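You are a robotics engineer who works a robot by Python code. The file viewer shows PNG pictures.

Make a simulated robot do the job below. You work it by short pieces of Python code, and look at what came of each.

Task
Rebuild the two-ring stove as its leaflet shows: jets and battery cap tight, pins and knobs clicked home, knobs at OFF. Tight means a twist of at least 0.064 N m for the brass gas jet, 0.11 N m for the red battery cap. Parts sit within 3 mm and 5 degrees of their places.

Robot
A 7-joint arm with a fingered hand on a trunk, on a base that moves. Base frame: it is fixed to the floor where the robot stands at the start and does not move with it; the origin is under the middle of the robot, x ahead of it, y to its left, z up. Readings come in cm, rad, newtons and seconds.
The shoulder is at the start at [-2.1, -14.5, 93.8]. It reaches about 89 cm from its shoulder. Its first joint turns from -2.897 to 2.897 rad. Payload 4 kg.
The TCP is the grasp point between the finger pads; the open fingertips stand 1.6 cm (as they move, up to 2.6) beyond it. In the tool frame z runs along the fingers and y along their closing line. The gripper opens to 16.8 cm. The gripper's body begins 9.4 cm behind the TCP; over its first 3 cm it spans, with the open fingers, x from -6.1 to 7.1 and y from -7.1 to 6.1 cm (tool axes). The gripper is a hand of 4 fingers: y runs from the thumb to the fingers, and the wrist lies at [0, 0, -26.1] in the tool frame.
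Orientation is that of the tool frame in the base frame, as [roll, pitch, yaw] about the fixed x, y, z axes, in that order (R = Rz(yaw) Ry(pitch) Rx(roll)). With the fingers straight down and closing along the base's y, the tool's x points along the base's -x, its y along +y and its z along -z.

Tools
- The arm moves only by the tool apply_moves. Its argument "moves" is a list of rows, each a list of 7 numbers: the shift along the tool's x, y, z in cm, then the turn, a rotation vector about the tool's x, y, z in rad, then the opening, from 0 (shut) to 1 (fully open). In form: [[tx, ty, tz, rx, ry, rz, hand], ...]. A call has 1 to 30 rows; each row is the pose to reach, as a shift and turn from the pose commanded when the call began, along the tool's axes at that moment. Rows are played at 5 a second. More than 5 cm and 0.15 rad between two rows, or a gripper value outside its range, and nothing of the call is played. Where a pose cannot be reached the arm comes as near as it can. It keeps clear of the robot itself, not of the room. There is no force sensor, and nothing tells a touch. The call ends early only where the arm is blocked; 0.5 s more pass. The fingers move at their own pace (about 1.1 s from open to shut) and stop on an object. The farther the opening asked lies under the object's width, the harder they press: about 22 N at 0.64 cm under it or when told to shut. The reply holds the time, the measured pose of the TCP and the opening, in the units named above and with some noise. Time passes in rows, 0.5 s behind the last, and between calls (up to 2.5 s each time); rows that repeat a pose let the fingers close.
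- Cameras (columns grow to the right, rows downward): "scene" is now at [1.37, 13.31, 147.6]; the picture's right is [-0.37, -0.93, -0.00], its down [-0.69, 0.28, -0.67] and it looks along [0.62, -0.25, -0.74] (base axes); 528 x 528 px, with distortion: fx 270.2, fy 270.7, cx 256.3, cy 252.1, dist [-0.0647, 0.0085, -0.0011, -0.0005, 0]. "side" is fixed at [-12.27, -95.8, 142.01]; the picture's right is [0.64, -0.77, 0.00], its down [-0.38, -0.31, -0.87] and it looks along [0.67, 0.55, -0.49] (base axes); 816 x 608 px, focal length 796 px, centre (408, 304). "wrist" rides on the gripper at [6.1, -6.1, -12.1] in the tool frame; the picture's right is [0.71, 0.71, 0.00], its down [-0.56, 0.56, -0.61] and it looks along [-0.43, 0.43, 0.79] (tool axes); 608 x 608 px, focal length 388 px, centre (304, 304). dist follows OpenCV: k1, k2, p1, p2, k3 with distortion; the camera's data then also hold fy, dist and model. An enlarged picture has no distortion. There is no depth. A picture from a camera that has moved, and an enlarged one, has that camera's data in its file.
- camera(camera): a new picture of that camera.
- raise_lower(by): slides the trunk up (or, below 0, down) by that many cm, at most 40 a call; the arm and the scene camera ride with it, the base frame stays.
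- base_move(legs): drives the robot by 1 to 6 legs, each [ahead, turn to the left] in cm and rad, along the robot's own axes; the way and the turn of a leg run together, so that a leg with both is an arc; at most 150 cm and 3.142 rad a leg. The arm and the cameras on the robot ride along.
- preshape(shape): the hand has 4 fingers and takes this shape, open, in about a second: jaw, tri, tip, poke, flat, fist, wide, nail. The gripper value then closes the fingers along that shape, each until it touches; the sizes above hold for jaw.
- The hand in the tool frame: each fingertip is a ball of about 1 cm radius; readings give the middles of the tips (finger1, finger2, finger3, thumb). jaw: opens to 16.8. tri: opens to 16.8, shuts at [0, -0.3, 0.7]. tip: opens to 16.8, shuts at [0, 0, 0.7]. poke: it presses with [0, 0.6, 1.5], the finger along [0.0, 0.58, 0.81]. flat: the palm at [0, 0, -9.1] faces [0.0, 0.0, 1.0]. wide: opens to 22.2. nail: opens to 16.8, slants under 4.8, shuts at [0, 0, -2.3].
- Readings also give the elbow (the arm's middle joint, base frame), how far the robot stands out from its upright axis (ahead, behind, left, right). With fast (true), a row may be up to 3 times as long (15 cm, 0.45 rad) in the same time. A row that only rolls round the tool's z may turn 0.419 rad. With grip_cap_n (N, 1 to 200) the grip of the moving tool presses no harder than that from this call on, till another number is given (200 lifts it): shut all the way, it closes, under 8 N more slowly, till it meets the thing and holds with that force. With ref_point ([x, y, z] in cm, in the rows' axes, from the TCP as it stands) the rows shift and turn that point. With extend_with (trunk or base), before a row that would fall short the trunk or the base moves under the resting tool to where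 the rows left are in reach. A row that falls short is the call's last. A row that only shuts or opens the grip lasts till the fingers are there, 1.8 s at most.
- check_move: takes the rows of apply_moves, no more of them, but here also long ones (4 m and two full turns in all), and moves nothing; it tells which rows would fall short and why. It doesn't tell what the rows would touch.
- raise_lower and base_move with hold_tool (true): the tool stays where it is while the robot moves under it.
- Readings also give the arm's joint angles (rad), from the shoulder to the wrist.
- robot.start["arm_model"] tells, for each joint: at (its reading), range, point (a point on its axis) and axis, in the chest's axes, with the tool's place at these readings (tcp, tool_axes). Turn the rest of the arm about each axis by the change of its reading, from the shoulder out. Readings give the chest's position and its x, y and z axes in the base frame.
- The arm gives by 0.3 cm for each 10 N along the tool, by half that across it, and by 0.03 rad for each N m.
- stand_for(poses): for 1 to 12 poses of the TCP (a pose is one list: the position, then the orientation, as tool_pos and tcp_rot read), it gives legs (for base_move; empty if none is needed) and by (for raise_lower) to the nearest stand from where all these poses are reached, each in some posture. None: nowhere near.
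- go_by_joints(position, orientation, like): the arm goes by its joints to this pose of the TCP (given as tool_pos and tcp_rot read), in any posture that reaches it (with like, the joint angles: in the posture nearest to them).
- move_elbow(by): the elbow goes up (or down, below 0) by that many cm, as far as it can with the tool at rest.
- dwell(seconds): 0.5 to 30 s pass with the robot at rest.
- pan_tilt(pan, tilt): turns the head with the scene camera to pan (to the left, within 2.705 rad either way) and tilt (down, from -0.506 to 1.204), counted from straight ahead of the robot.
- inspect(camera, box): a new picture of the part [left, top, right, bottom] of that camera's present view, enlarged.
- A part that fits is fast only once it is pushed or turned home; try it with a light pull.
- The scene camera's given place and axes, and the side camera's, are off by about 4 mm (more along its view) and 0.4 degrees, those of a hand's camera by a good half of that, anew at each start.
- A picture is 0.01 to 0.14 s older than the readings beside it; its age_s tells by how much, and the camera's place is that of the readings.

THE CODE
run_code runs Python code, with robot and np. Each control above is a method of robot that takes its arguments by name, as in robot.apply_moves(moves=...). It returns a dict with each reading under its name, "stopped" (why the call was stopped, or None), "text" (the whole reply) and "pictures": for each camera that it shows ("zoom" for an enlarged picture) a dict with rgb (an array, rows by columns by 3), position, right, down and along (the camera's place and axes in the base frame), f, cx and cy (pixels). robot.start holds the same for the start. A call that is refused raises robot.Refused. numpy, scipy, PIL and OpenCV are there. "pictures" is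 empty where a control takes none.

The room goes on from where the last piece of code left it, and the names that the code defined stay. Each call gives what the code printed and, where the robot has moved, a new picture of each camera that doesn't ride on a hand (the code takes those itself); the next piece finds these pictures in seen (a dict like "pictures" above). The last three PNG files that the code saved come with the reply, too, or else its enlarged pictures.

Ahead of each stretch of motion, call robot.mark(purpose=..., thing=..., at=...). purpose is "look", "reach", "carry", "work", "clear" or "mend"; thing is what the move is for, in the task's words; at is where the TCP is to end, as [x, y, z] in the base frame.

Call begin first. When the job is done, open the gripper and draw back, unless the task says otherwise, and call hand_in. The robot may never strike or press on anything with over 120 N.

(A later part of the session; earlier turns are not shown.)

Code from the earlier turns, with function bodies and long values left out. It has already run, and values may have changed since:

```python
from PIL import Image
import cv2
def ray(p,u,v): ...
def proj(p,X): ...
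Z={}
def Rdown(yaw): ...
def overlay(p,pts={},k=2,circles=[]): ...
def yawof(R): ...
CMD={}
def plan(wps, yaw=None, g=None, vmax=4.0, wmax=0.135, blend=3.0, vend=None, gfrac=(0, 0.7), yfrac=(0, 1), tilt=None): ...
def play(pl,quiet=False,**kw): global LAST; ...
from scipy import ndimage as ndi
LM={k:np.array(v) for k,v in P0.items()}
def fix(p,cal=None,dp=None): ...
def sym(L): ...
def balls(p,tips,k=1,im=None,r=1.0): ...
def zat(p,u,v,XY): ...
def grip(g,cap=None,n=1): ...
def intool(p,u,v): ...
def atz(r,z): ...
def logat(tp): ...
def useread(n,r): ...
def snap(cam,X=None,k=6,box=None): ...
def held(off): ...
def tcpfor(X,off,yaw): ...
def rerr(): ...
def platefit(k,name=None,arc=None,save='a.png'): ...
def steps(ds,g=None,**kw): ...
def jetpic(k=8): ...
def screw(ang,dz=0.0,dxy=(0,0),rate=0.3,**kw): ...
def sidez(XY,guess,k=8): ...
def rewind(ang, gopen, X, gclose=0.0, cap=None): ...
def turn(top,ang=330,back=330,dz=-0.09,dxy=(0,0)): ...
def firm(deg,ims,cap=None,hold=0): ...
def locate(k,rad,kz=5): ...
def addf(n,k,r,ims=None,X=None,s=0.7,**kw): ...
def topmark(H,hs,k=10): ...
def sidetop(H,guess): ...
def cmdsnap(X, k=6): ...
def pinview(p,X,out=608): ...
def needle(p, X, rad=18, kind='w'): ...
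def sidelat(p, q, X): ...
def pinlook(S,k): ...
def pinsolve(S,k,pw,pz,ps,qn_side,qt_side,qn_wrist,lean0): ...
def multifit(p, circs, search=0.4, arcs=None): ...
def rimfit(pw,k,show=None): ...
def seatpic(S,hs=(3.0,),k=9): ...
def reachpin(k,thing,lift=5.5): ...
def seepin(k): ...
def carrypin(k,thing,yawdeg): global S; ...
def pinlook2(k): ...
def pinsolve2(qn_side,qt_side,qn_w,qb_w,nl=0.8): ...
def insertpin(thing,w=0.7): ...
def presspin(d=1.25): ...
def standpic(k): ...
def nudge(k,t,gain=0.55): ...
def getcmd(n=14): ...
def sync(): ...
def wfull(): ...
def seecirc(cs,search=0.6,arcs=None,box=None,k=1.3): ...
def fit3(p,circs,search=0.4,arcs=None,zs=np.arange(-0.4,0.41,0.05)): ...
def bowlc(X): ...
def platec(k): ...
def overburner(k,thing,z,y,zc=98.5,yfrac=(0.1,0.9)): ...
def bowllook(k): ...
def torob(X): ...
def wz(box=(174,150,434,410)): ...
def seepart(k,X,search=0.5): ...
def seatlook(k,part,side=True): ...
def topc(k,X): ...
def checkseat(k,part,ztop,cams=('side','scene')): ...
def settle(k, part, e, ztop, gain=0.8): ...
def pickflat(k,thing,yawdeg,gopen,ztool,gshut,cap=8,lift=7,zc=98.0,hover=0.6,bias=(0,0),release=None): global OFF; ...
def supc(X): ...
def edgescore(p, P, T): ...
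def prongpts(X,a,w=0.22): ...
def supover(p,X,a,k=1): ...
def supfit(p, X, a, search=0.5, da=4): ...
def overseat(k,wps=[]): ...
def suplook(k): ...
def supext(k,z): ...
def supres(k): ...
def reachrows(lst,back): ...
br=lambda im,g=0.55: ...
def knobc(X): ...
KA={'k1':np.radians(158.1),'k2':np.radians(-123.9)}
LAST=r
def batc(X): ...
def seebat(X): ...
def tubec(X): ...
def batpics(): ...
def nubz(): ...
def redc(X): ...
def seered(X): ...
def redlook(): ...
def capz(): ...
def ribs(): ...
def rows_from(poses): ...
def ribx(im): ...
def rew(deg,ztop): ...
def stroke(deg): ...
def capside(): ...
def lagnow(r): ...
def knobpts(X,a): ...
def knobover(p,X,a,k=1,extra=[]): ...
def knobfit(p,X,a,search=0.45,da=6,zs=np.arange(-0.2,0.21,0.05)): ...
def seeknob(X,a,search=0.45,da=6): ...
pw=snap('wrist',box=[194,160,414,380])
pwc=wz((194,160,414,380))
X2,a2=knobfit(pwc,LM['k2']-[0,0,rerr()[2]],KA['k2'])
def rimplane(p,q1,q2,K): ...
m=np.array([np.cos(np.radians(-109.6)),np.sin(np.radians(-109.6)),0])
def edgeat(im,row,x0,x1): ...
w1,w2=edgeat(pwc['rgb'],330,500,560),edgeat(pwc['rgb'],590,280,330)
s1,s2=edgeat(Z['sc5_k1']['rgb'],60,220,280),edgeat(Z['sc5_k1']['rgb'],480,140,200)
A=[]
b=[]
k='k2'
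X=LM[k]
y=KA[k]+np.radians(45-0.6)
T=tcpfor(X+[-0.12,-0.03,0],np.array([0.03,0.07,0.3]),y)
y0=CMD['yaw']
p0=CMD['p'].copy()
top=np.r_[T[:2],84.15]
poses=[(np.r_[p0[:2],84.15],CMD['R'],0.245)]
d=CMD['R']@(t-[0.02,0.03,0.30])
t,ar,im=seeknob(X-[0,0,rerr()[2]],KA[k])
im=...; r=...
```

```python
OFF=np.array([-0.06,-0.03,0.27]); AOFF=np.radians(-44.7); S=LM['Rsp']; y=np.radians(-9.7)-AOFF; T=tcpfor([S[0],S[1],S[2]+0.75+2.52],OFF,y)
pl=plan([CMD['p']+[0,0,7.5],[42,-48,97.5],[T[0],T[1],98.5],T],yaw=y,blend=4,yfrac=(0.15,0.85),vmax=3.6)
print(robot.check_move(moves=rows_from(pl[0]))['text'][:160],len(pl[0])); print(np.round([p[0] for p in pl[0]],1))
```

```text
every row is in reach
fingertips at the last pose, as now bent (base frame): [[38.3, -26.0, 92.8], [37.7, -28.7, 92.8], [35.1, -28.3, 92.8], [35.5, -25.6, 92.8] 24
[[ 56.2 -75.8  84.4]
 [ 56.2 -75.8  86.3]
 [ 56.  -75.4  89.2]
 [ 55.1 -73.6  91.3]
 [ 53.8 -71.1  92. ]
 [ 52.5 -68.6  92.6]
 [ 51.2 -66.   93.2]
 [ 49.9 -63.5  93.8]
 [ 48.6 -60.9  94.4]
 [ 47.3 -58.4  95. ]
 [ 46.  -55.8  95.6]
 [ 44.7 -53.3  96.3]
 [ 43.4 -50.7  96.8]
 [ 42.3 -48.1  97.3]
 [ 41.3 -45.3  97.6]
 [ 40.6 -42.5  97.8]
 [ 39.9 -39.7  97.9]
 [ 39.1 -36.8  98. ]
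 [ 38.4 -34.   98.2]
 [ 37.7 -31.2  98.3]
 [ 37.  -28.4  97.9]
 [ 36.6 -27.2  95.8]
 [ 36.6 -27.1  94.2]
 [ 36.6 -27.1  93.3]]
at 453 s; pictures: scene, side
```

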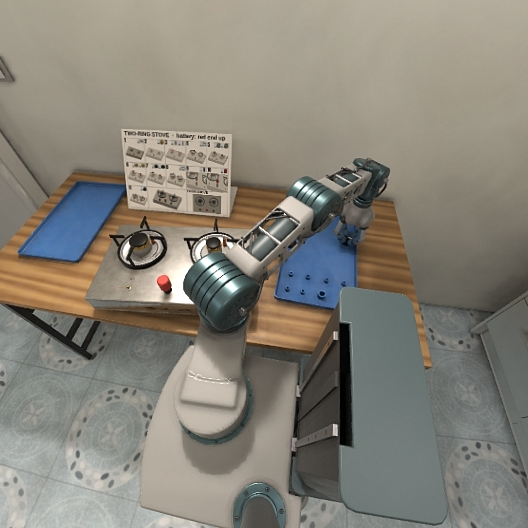

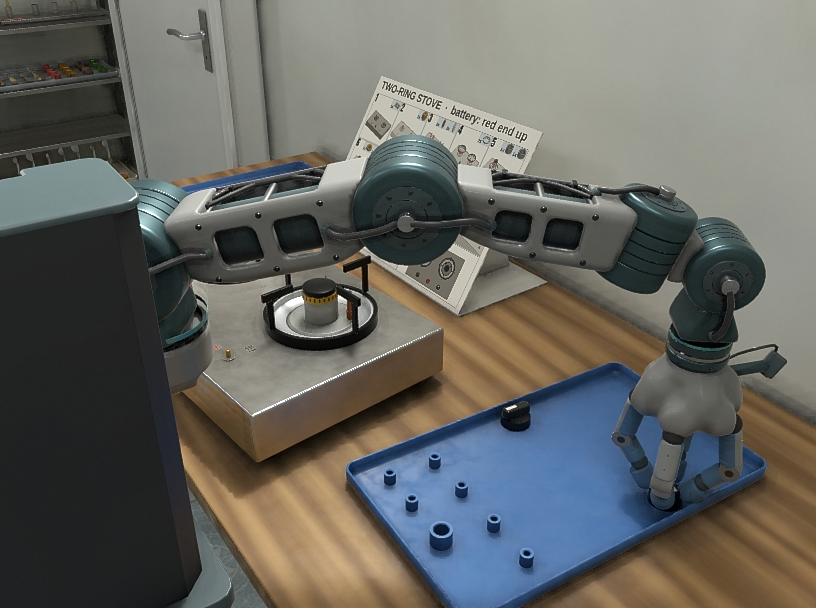

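```python
robot.mark(purpose='carry',thing='knob',at=list(np.round(T-[0,0,1.7],1)))
r=play(pl); print(r['fingertips'])
def knobpics(S):
    p=wz((184,90,424,330)); pz=wz((194,160,414,380)); ps=snap('side',S+[0,0,0.8],12); pc=snap('scene',S+[0,0,0.8],10); dz=rerr()[2]
    X=CMD['p']+pz['tR']@OFF; a=yawof(pz['tR'])+AOFF; Xr=X+rerr()
    Image.fromarray(np.hstack([br(p['rgb'],0.8),knobover(pz,X,a,1,[[X[0],X[1],X[2]-2.52,1.9]])])).save('a.png')
    cs=[[S[0],S[1],88.8,0.8],[S[0],S[1],S[2],0.2],[Xr[0],Xr[1],Xr[2]-2.52,1.9]]
    Image.fromarray(np.hstack([br(overlay(fix(ps),{},1,cs),0.7),cv2.resize(br(overlay(fix(pc),{},1,cs),0.7),(608,608))])).save('b.png'); return p,pz,ps,pc
p,pz,ps,pc=knobpics(S)
```

```text
t 458.6 pos [36.67, -27.2, 93.49] err [ 0.04 -0.07  0.16] rerr [ 0.004  0.004 -0.002] w 2.33 q [0.072, 1.772, -0.033, 2.316, 0.0, 0.864, 0.394] trunk 1.4 pics []
[[1.98, 0.03, 0.45], [-0.06, 1.86, 0.59], [-1.88, 0.0, 0.64], [-0.01, -1.91, 0.49]]
at 459 s; pictures: scene, side, a.png, b.png
```

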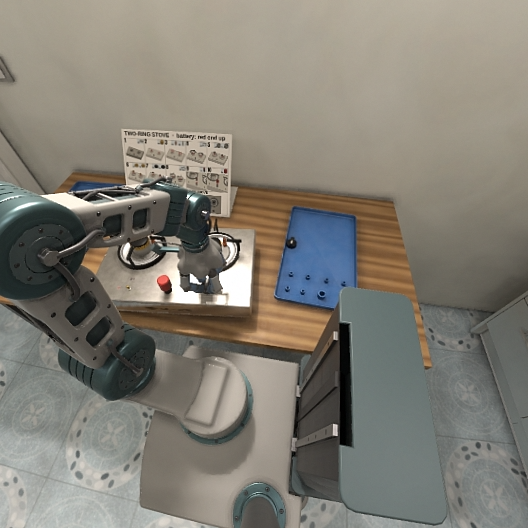

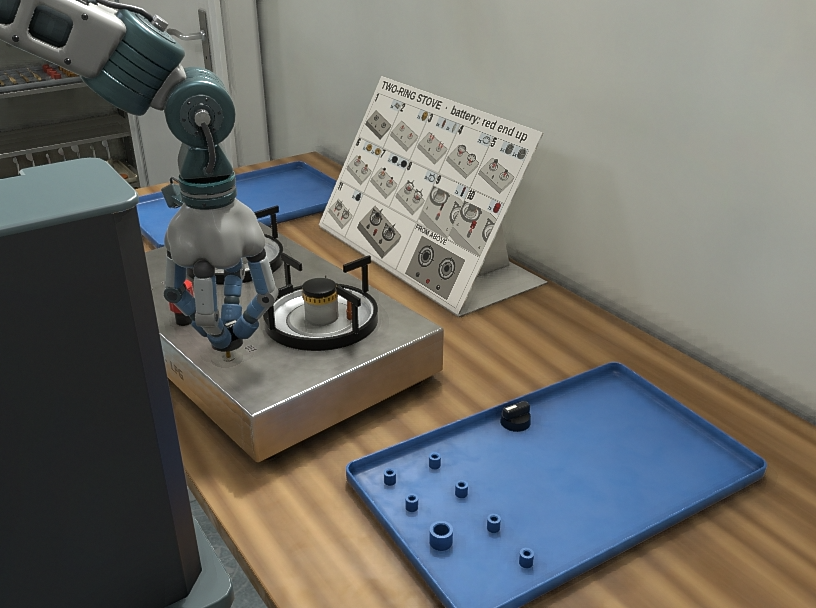

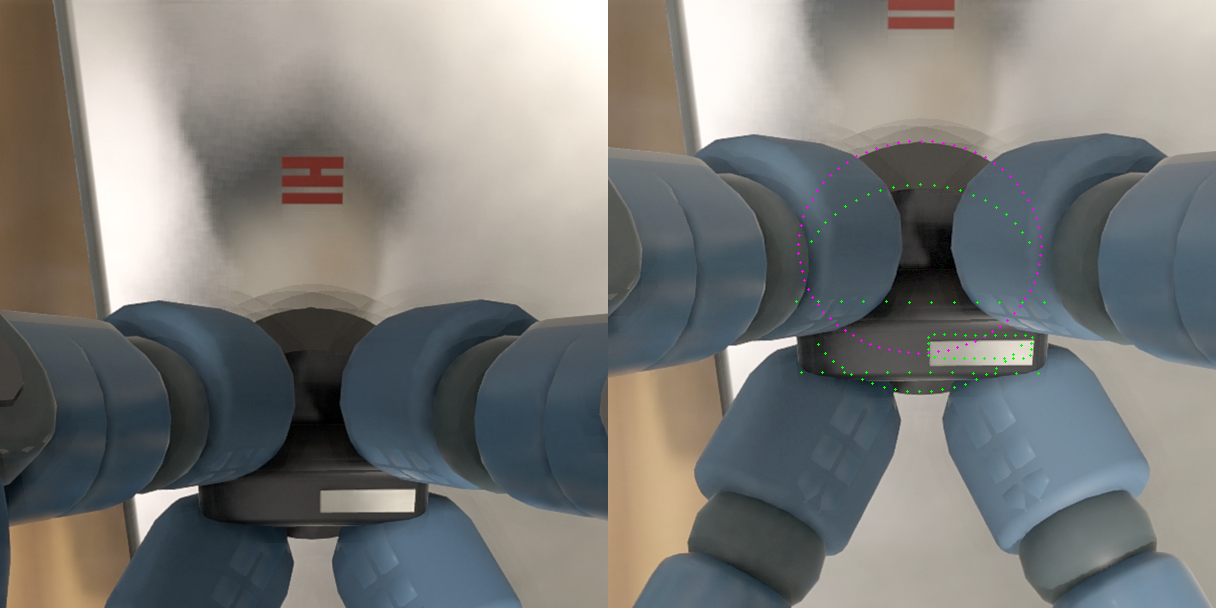

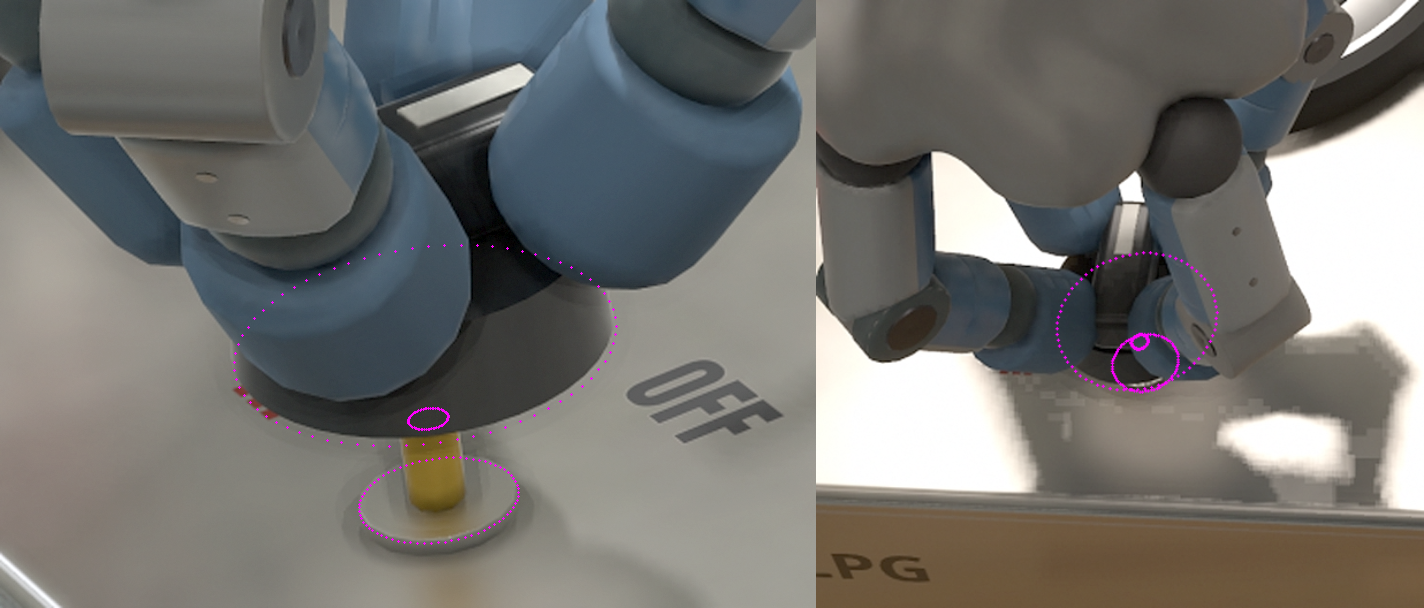

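```python
def labelxy(p,S,which,dz):
    # centre of a label's bounding box in an orthophoto of the stove top, in stove axes, relative to the spindle's measured place
    a=np.radians(-9.7); u=np.array([np.cos(a),np.sin(a),0]); n=np.array([-u[1],u[0],0]); c=S*[1,1,0]+3.12*(n if which=='HI' else u); g=np.arange(-1.5,1.5,0.01)
    P=c+g[:,None,None]*u+g[None,:,None]*n+[0,0,88.64-dz]; q=proj(fix(p),P); im=cv2.remap(p['rgb'],(q[...,0]-0.5).astype(np.float32),(q[...,1]-0.5).astype(np.float32),cv2.INTER_LINEAR,borderMode=cv2.BORDER_REPLICATE).astype(float)
    im=ndi.gaussian_filter(im,(1.5,1.5,0))
    if which=='HI': f=im[...,0]/(im[...,1]+1); m=f>(np.median(f)+np.percentile(f,98))/2
    else: gr=im.mean(2); bg=ndi.grey_closing(gr,size=(41,41)); f=gr/bg; m=f<(1+np.percentile(f,3))/2
    lab,nl=ndi.label(m); keep=[i+1 for i in range(nl) if (lab==i+1).sum()>600]; m=np.isin(lab,keep); I,J=np.nonzero(m)
    lo=np.array([np.percentile(I,0.5),np.percentile(J,0.5)]); hi=np.array([np.percentile(I,99.5),np.percentile(J,99.5)]); ce=(lo+hi)/2*0.01-1.5
    return ce,(hi-lo)*0.01,np.where(m[...,None],im*0.6+[0,100,0],im).clip(0,255).astype(np.uint8)
ims=[]
for nm,SS in(('sd3_Rsp',LM['Rsp']),('sc2_Rsp',LM['Rsp']),('sd3_Lsp',LM['Lsp']),('sc2_Lsp',LM['Lsp'])):
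    ow=multifit(Z[nm],[[SS[0],SS[1],88.8,0.8]],0.3); print(nm,'washer',ow)
    for w in('HI','OFF'):
        ce,sz,im=labelxy(Z[nm],SS+np.r_[ow,0],w,0); print('  ',w,ce.round(3),sz.round(2)); ims.append(im)
ce,sz,im=labelxy(p,S,'HI',rerr()[2]); print('wrist',ce,sz,rerr()); ims+= [im,im*0]
Image.fromarray(np.vstack([np.hstack(ims[:5]),np.hstack(ims[5:])])).save('c.png')
def knobbottom(pz,ztool):
    zb=CMD['p'][2]-ztool-2.52; az=CMD['yaw']+np.pi/4; X0=np.r_[CMD['p'][:2],zb]; o=multifit(pz,[[*X0,1.9]],0.45,arcs=[(az-0.42,az+0.42)]); return X0+np.r_[o,0]
def markfit(pz,ztool):
    gr=pz['rgb'].astype(float).mean(2); sub=gr[300:420,200:460]; m=sub>0.5*(np.median(sub)+np.percentile(sub,98)); lab,nl=ndi.label(m); sz=[(lab==i+1).sum() for i in range(nl)]
    return None
X=CMD['p']+pz['tR']@OFF; a=yawof(pz['tR'])+AOFF; P,T_,m=knobpts(X,a); g=np.arange(-0.3,0.301,0.01); D=np.array([[x,y,0] for x in g for y in g]); s=edgescore(pz,P[None,:m]+D[:,None],T_[None,:m]); Xt=X+D[s.argmax()]; Xb=knobbottom(pz,OFF[2])
print('top',Xt-S,'bottom',Xb-S,'cmd',CMD['p']-S)
```

```text
sd3_Rsp washer [0.025 0.055]
   HI [ 0.025 -0.06 ] [0.99 0.74]
   OFF [-0.02   0.025] [1.04 1.49]
sc2_Rsp washer [-0.01  0.02]
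   HI [0.145 0.01 ] [0.95 0.72]
   OFF [0.1  0.09] [1.06 1.52]
sd3_Lsp washer [0.075 0.125]
   HI [ 0.029 -0.05 ] [0.98 0.74]
   OFF [-0.025  0.036] [1.03 1.49]
sc2_Lsp washer [0.19  0.135]
   HI [ 0.015 -0.045] [0.95 0.73]
   OFF [-0.03  0.03] [1.04 1.5 ]
wrist [0.005 0.11 ] [0.99 0.74] [ 0.044 -0.07   0.16 ]
top [ 0.009 -0.109  3.27 ] bottom [ 0.011 -0.025  0.75 ] cmd [0.066 0.01  3.54 ]
at 459 s; pictures: c.png
```

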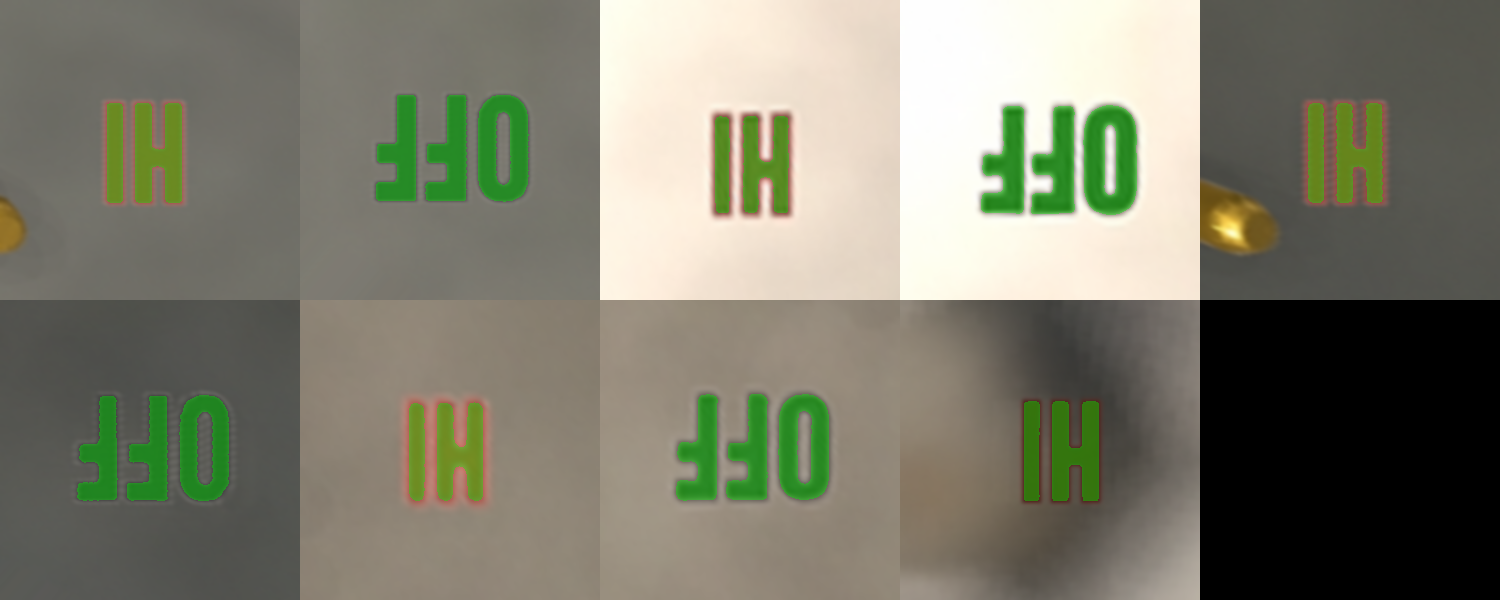

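```python
REF={'HI':np.array([0.02,-0.052]),'OFF':np.array([-0.025,0.03])}; aS=np.radians(-9.7); US=np.array([[np.cos(aS),np.sin(aS)],[-np.sin(aS),np.cos(aS)]])
def knobstate(S,which,side=True):
    p,pz,ps,pc=knobpics(S); ce,sz,im=labelxy(p,S,which,rerr()[2]); Sx=S[:2]+(ce-REF[which])@US
    X=CMD['p']+pz['tR']@OFF; a=yawof(pz['tR'])+AOFF; g=np.arange(-0.3,0.301,0.01); D=np.array([[x,y,0] for x in g for y in g]); best=(-1,)
    for da in np.radians(np.arange(-4,4.1,0.5)):
        P,T_,m=knobpts(X,a+da); s=edgescore(pz,P[None,:m]+D[:,None],T_[None,:m])
        if s.max()>best[0]: best=(s.max(),X+D[s.argmax()],a+da)
    Xt=best[1]; Xb=knobbottom(pz,OFF[2]); e=Xb[:2]-Sx
    print('label size',sz.round(2),'foot - spindle',e.round(3),'top - spindle',(Xt[:2]-Sx).round(3),'mark az',np.degrees(best[2]).round(1),'foot z',(Xb[2]+rerr()[2]).round(2),'read',rerr().round(2))
    if side:
        v=(S-fix(ps)['position'])[:2]; v/=np.linalg.norm(v); l=np.array([v[1],-v[0]]); th=np.arctan2(-v[1],-v[0])+np.linspace(-1.5,1.5,80)
        H_=np.array([[*(S[:2]+l*d),z] for d in np.arange(-0.4,0.41,0.01) for z in np.arange(88.7,91.2,0.02)]); P=np.c_[1.9*np.cos(th),1.9*np.sin(th),0*th]
        s=edgescore(ps,P[None]+H_[:,None],np.c_[-np.sin(th),np.cos(th),0*th][None]); b=H_[s.argmax()]; print('side: lateral %.2f (wrist says %.2f), foot z %.2f'%((b[:2]-S[:2])@l,e@l,b[2]))
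    return e
r=steps([[0.02,0.12,-0.3],[0.02,0.12,-0.65]]); e=knobstate(S,'HI')
```

```text
t 459.4 pos [36.84, -27.11, 92.72] err [ 0.19 -0.1   0.04] rerr [ 0.002  0.003 -0.002] w 2.33 q [0.072, 1.766, -0.016, 2.323, 0.0, 0.838, 0.4] trunk 1.4 pics []
label size [0.97 0.74] foot - spindle [ 0.15  -0.165] top - spindle [ 0.143 -0.254] mark az -9.3 foot z 89.93 read [ 0.19 -0.1   0.04]
side: lateral 0.16 (wrist says 0.22), foot z 90.22
at 459 s; pictures: scene, side, a.png, b.png
```

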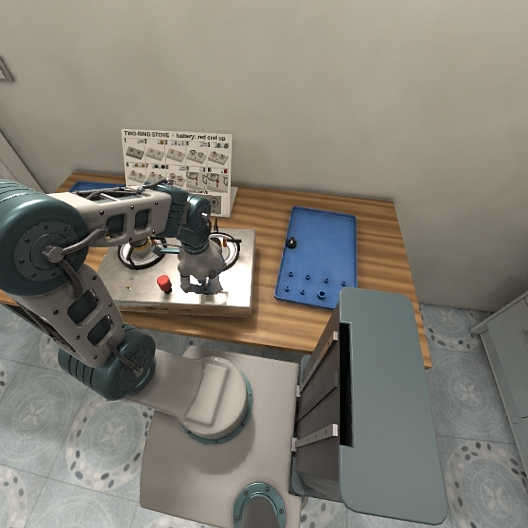

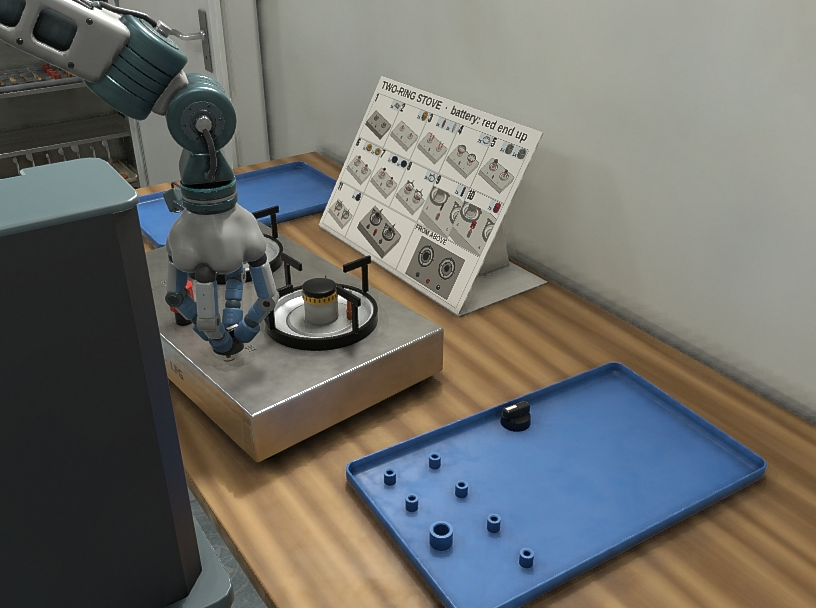

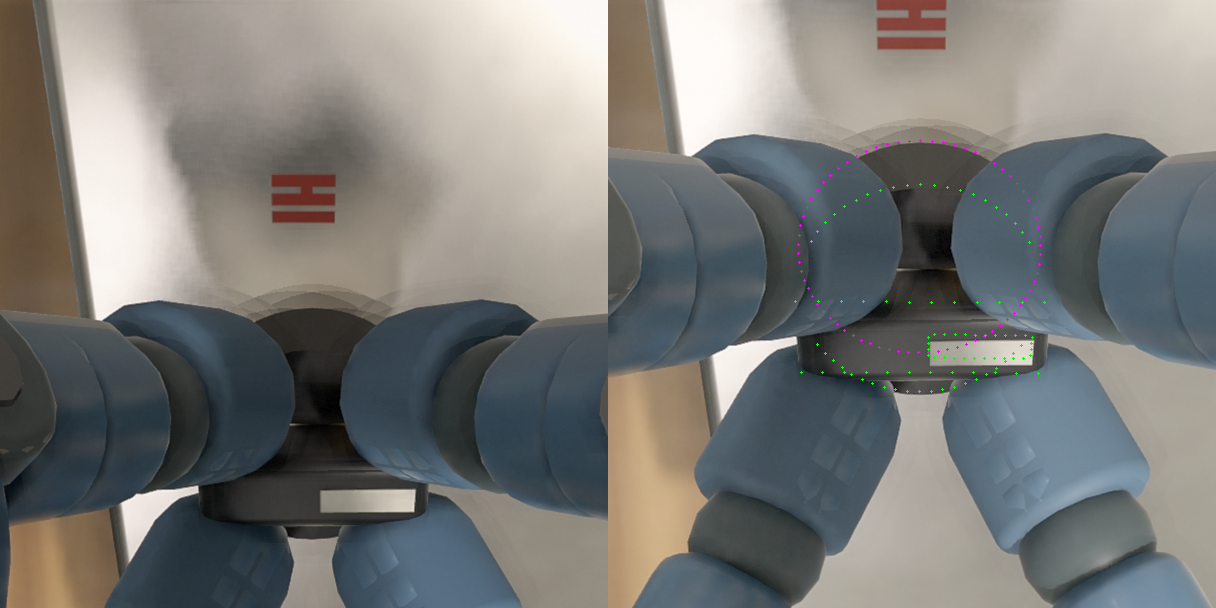

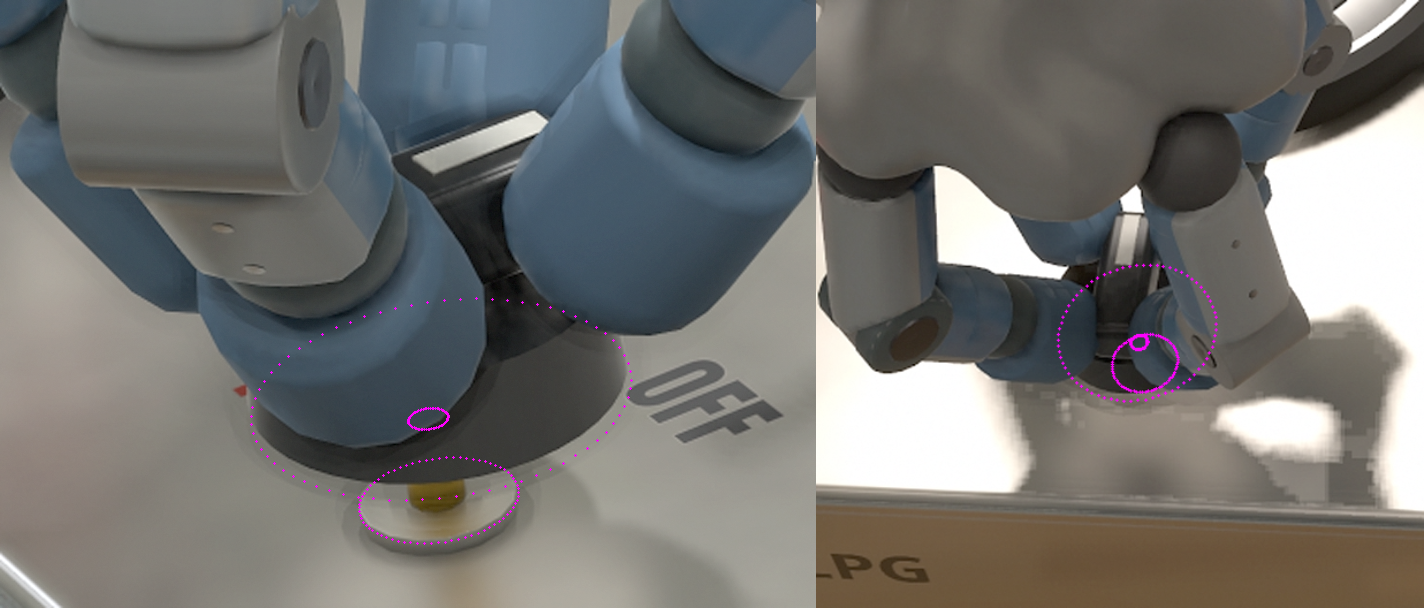

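```python
r=steps([[-0.12,0.08,-0.08],[-0.12,0.08,-0.2]]); e=knobstate(S,'HI')
```

```text
t 460.0 pos [36.56, -27.15, 92.62] err [ 0.03 -0.22  0.14] rerr [ 0.002  0.003 -0.002] w 2.33 q [0.066, 1.768, -0.017, 2.332, 0.0, 0.831, 0.403] trunk 1.4 pics []
label size [0.98 0.74] foot - spindle [0.006 0.041] top - spindle [-0.001 -0.048] mark az -9.3 foot z 89.83 read [ 0.03 -0.22  0.14]
side: lateral -0.06 (wrist says -0.02), foot z 90.10
at 460 s; pictures: scene, side, a.png, b.png
```

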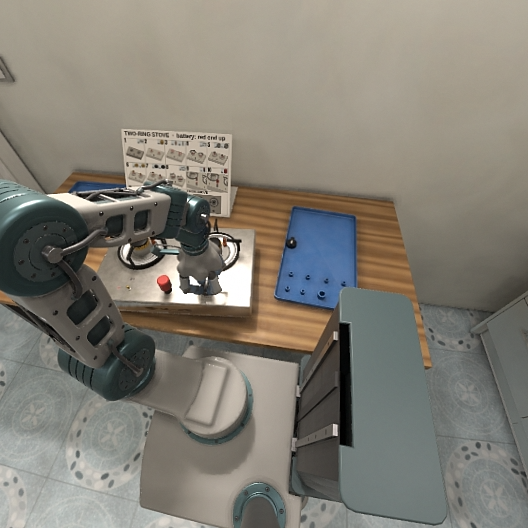

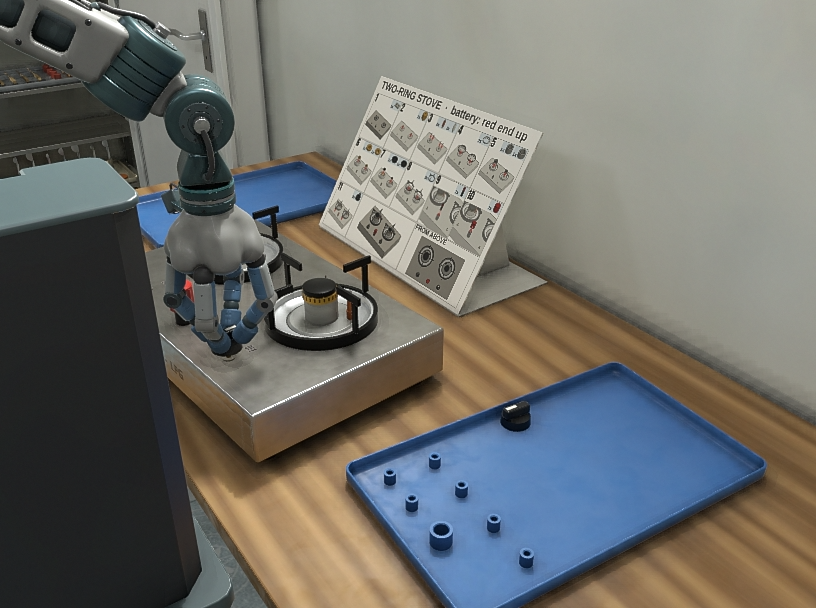

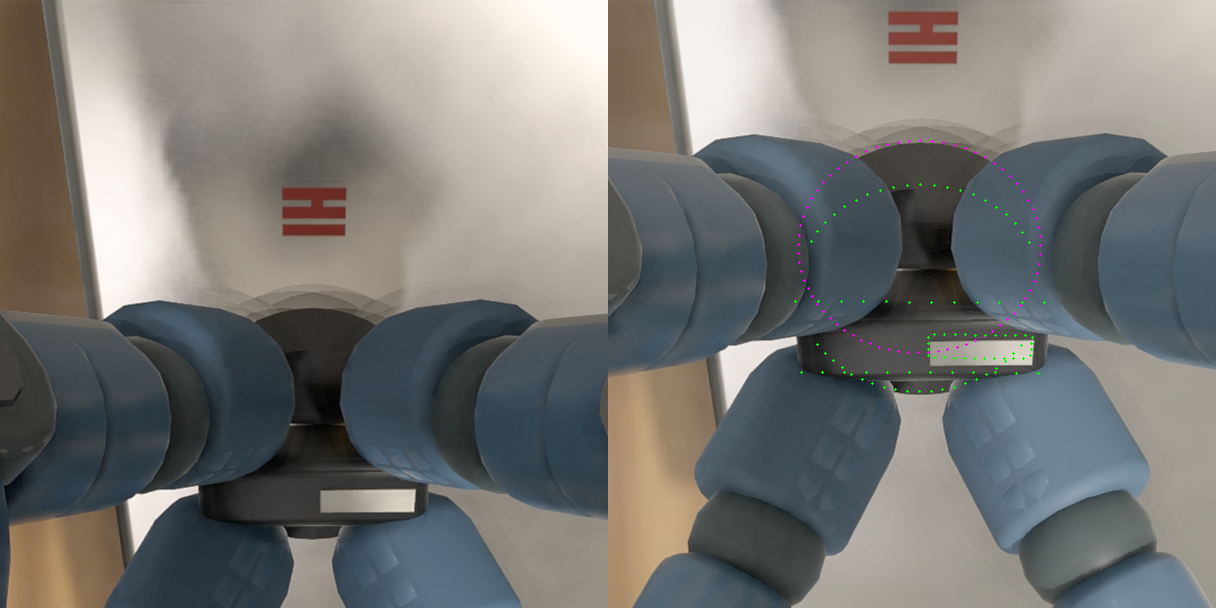

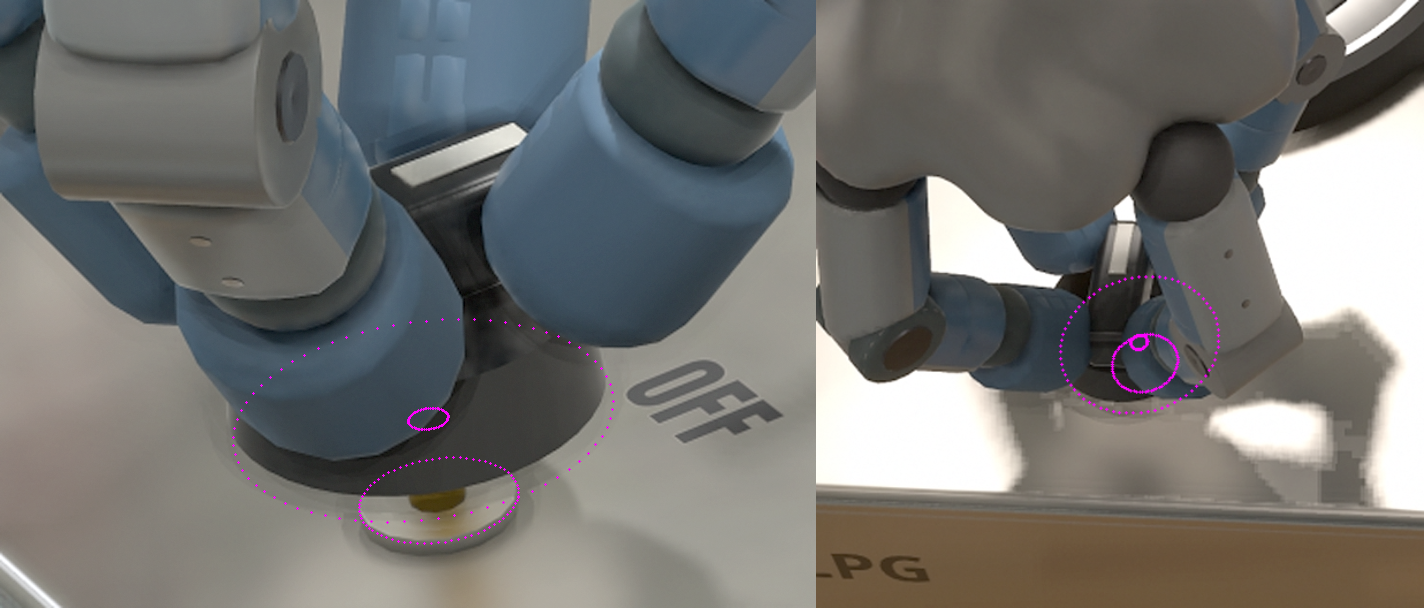

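```python
r=steps([[-0.02,-0.03,-0.25],[-0.02,-0.03,-0.5],[-0.02,-0.03,-0.7]]); e=knobstate(S,'HI')
```

```text
t 461.0 pos [36.51, -27.0, 91.96] err [ 0.   -0.04  0.18] rerr [ 0.003 -0.    -0.002] w 2.33 q [0.068, 1.772, -0.003, 2.344, 0.0, 0.803, 0.4] trunk 1.4 pics []
label size [0.98 0.74] foot - spindle [-0.06  -0.058] top - spindle [-0.091 -0.157] mark az -8.8 foot z 89.17 read [ 0.   -0.04  0.18]
side: lateral -0.06 (wrist says -0.02), foot z 89.36
at 461 s; pictures: scene, side, a.png, b.png
```

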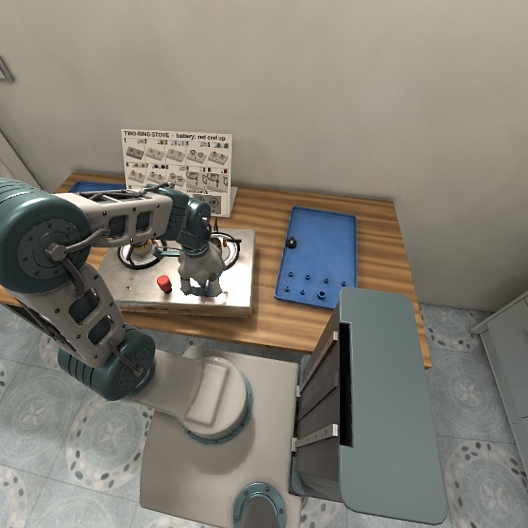

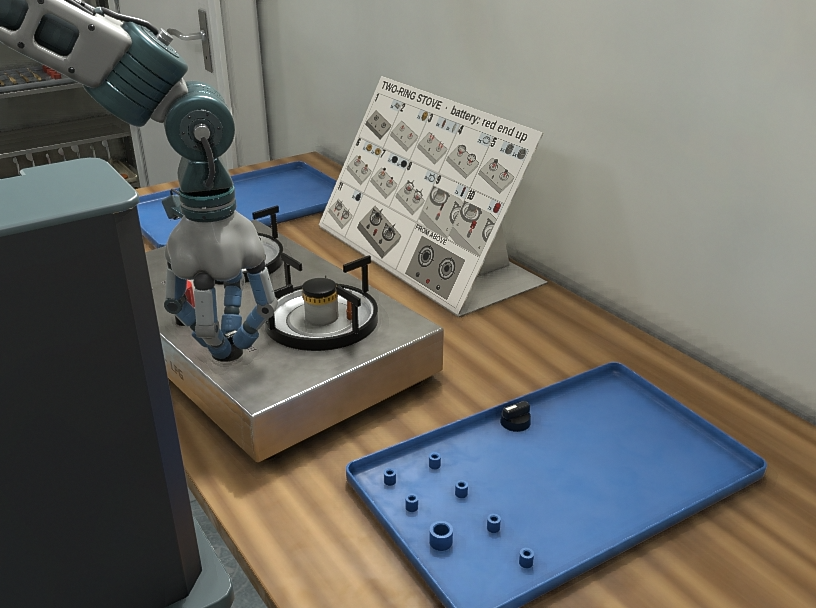

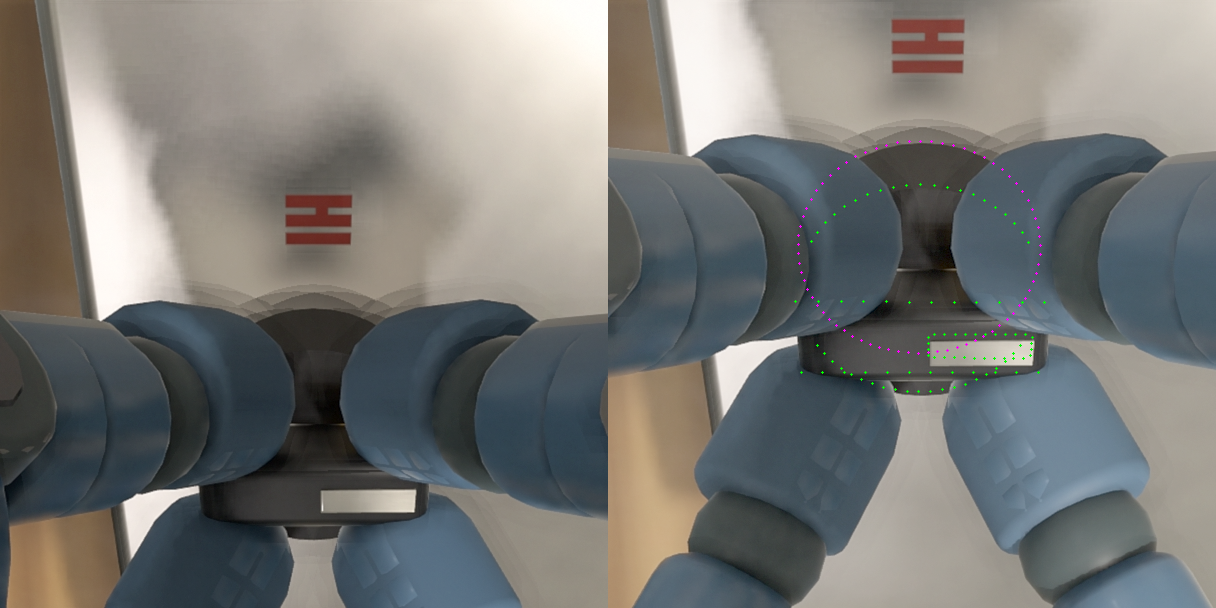

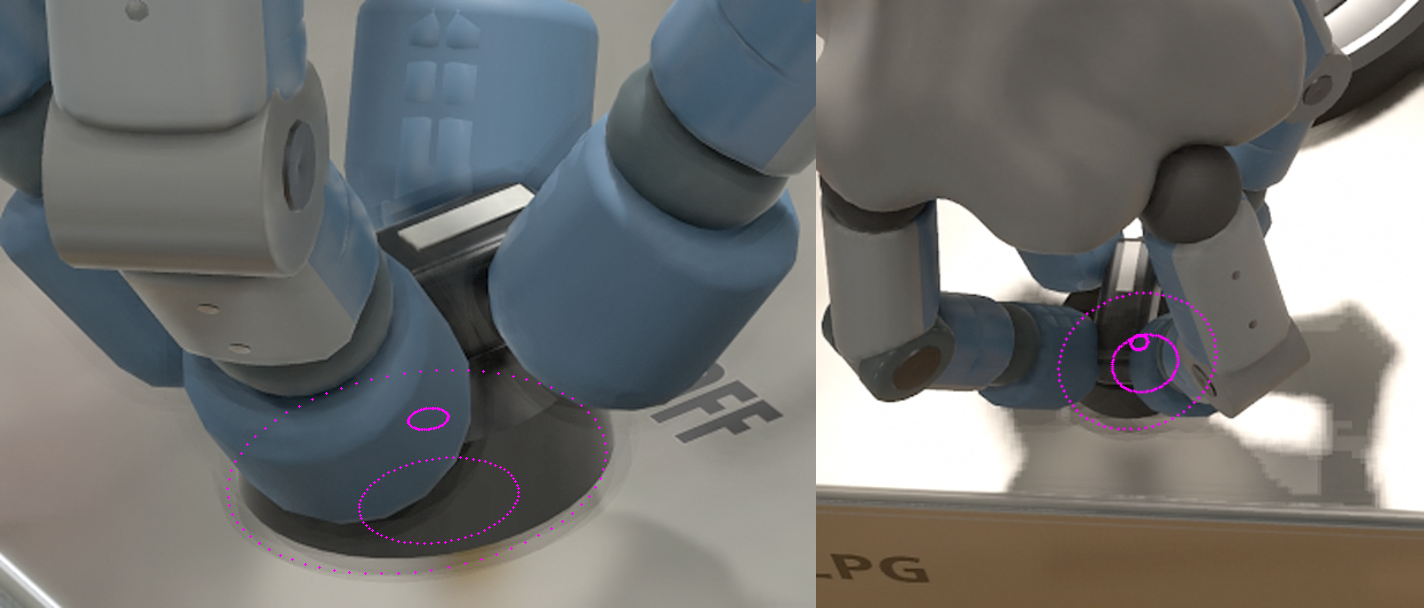

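```python
robot.mark(purpose='work',thing='knob',at=list(np.round(CMD['p']-[0,0,0.55],1)))
r=steps([[0.03,0.03,-0.3],[0.03,0.03,-0.6],[0.03,0.03,-0.9],[0.03,0.03,-1.2]],grip_cap_n=200); print(r['fingertips']); e=knobstate(S,'HI')
```

```text
t 462.1 pos [36.56, -27.1, 91.32] err [ 0.02 -0.17  0.74] rerr [-0.    -0.003  0.   ] w 2.34 q [0.068, 1.766, 0.014, 2.351, 0.002, 0.777, 0.401] trunk 1.4 pics []
[[1.79, 0.03, 0.57], [-0.07, 1.77, 0.55], [-1.79, 0.01, 0.6], [0.02, -1.83, 0.48]]
label size [0.98 0.73] foot - spindle [-0.015 -0.122] top - spindle [-0.03  -0.217] mark az -9.7 foot z 88.53 read [ 0.02 -0.17  0.74]
side: lateral -0.01 (wrist says 0.06), foot z 88.86
at 462 s; pictures: scene, side, a.png, b.png
```

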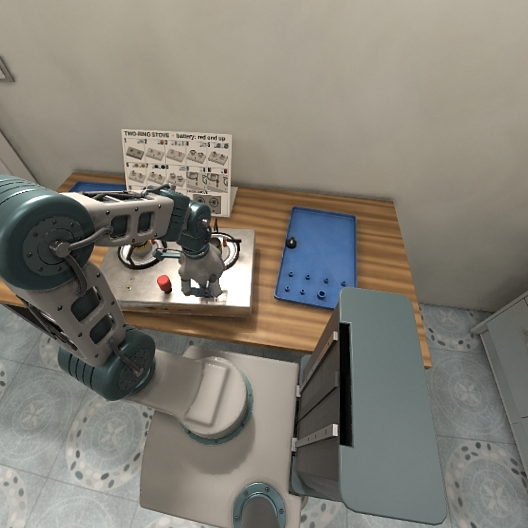

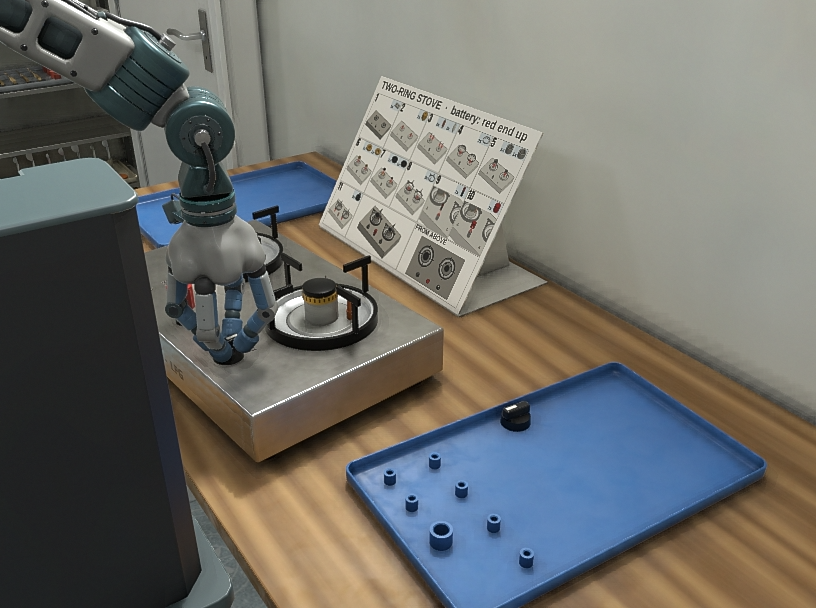

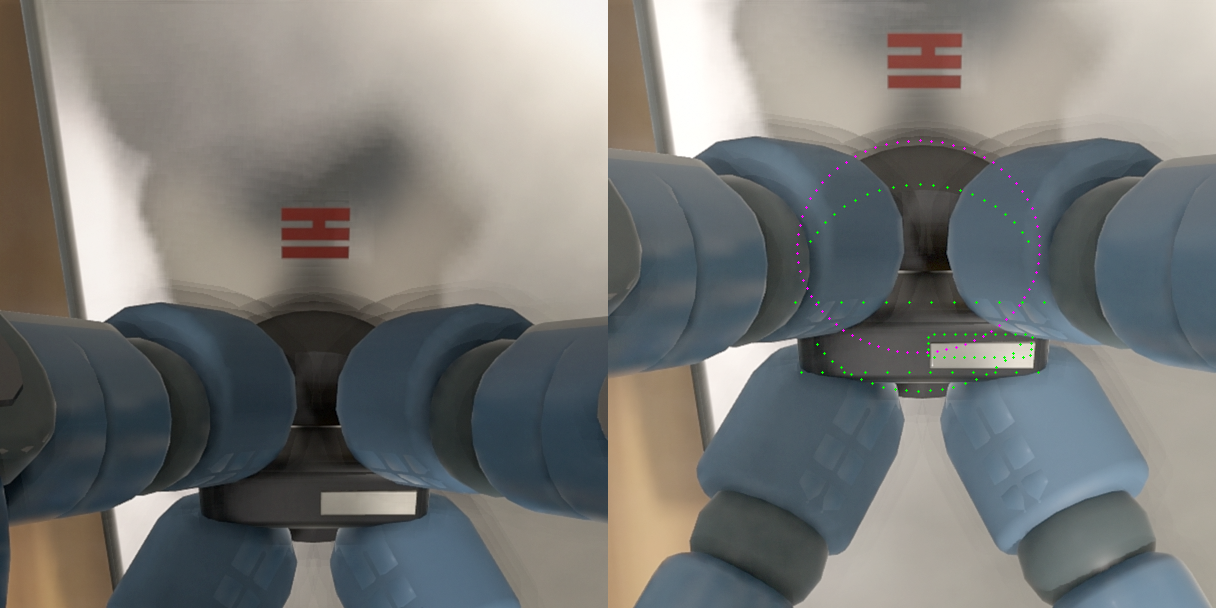

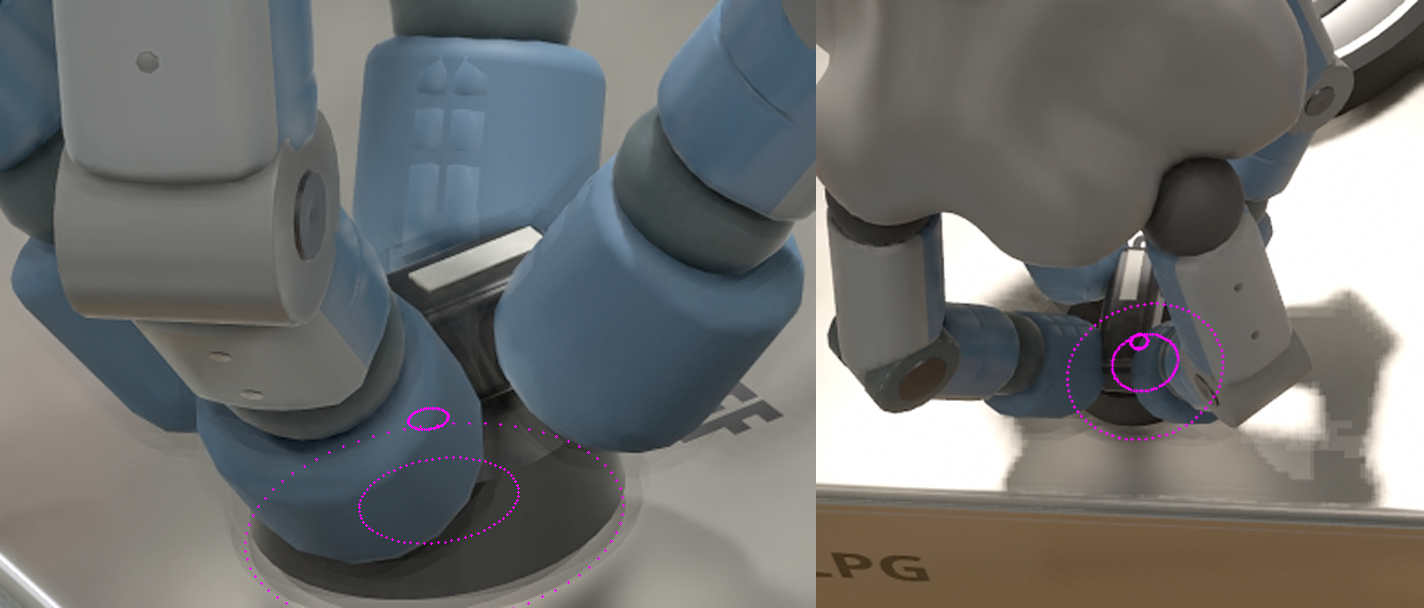

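```python
r=steps([[0,0,0.35],[0,0,0.65],[0,0,0.9],[0,0,1.15]],grip_cap_n=2); print(r['fingertips']); e=knobstate(S,'HI')
```

```text
t 463.4 pos [36.53, -27.0, 91.54] err [-0.01 -0.07 -0.19] rerr [ 0.002  0.002 -0.003] w 2.34 q [0.068, 1.765, 0.007, 2.349, 0.003, 0.789, 0.407] trunk 1.4 pics []
[[1.9, -0.05, 0.54], [0.04, 2.02, 0.64], [-1.96, 0.02, 0.63], [-0.02, -1.93, 0.62]]
label size [0.97 0.74] foot - spindle [ 0.001 -0.027] top - spindle [-0.026 -0.062] mark az -8.9 foot z 88.75 read [-0.01 -0.07 -0.19]
side: lateral -0.01 (wrist says 0.02), foot z 88.86
at 463 s; pictures: scene, side, a.png, b.png
```

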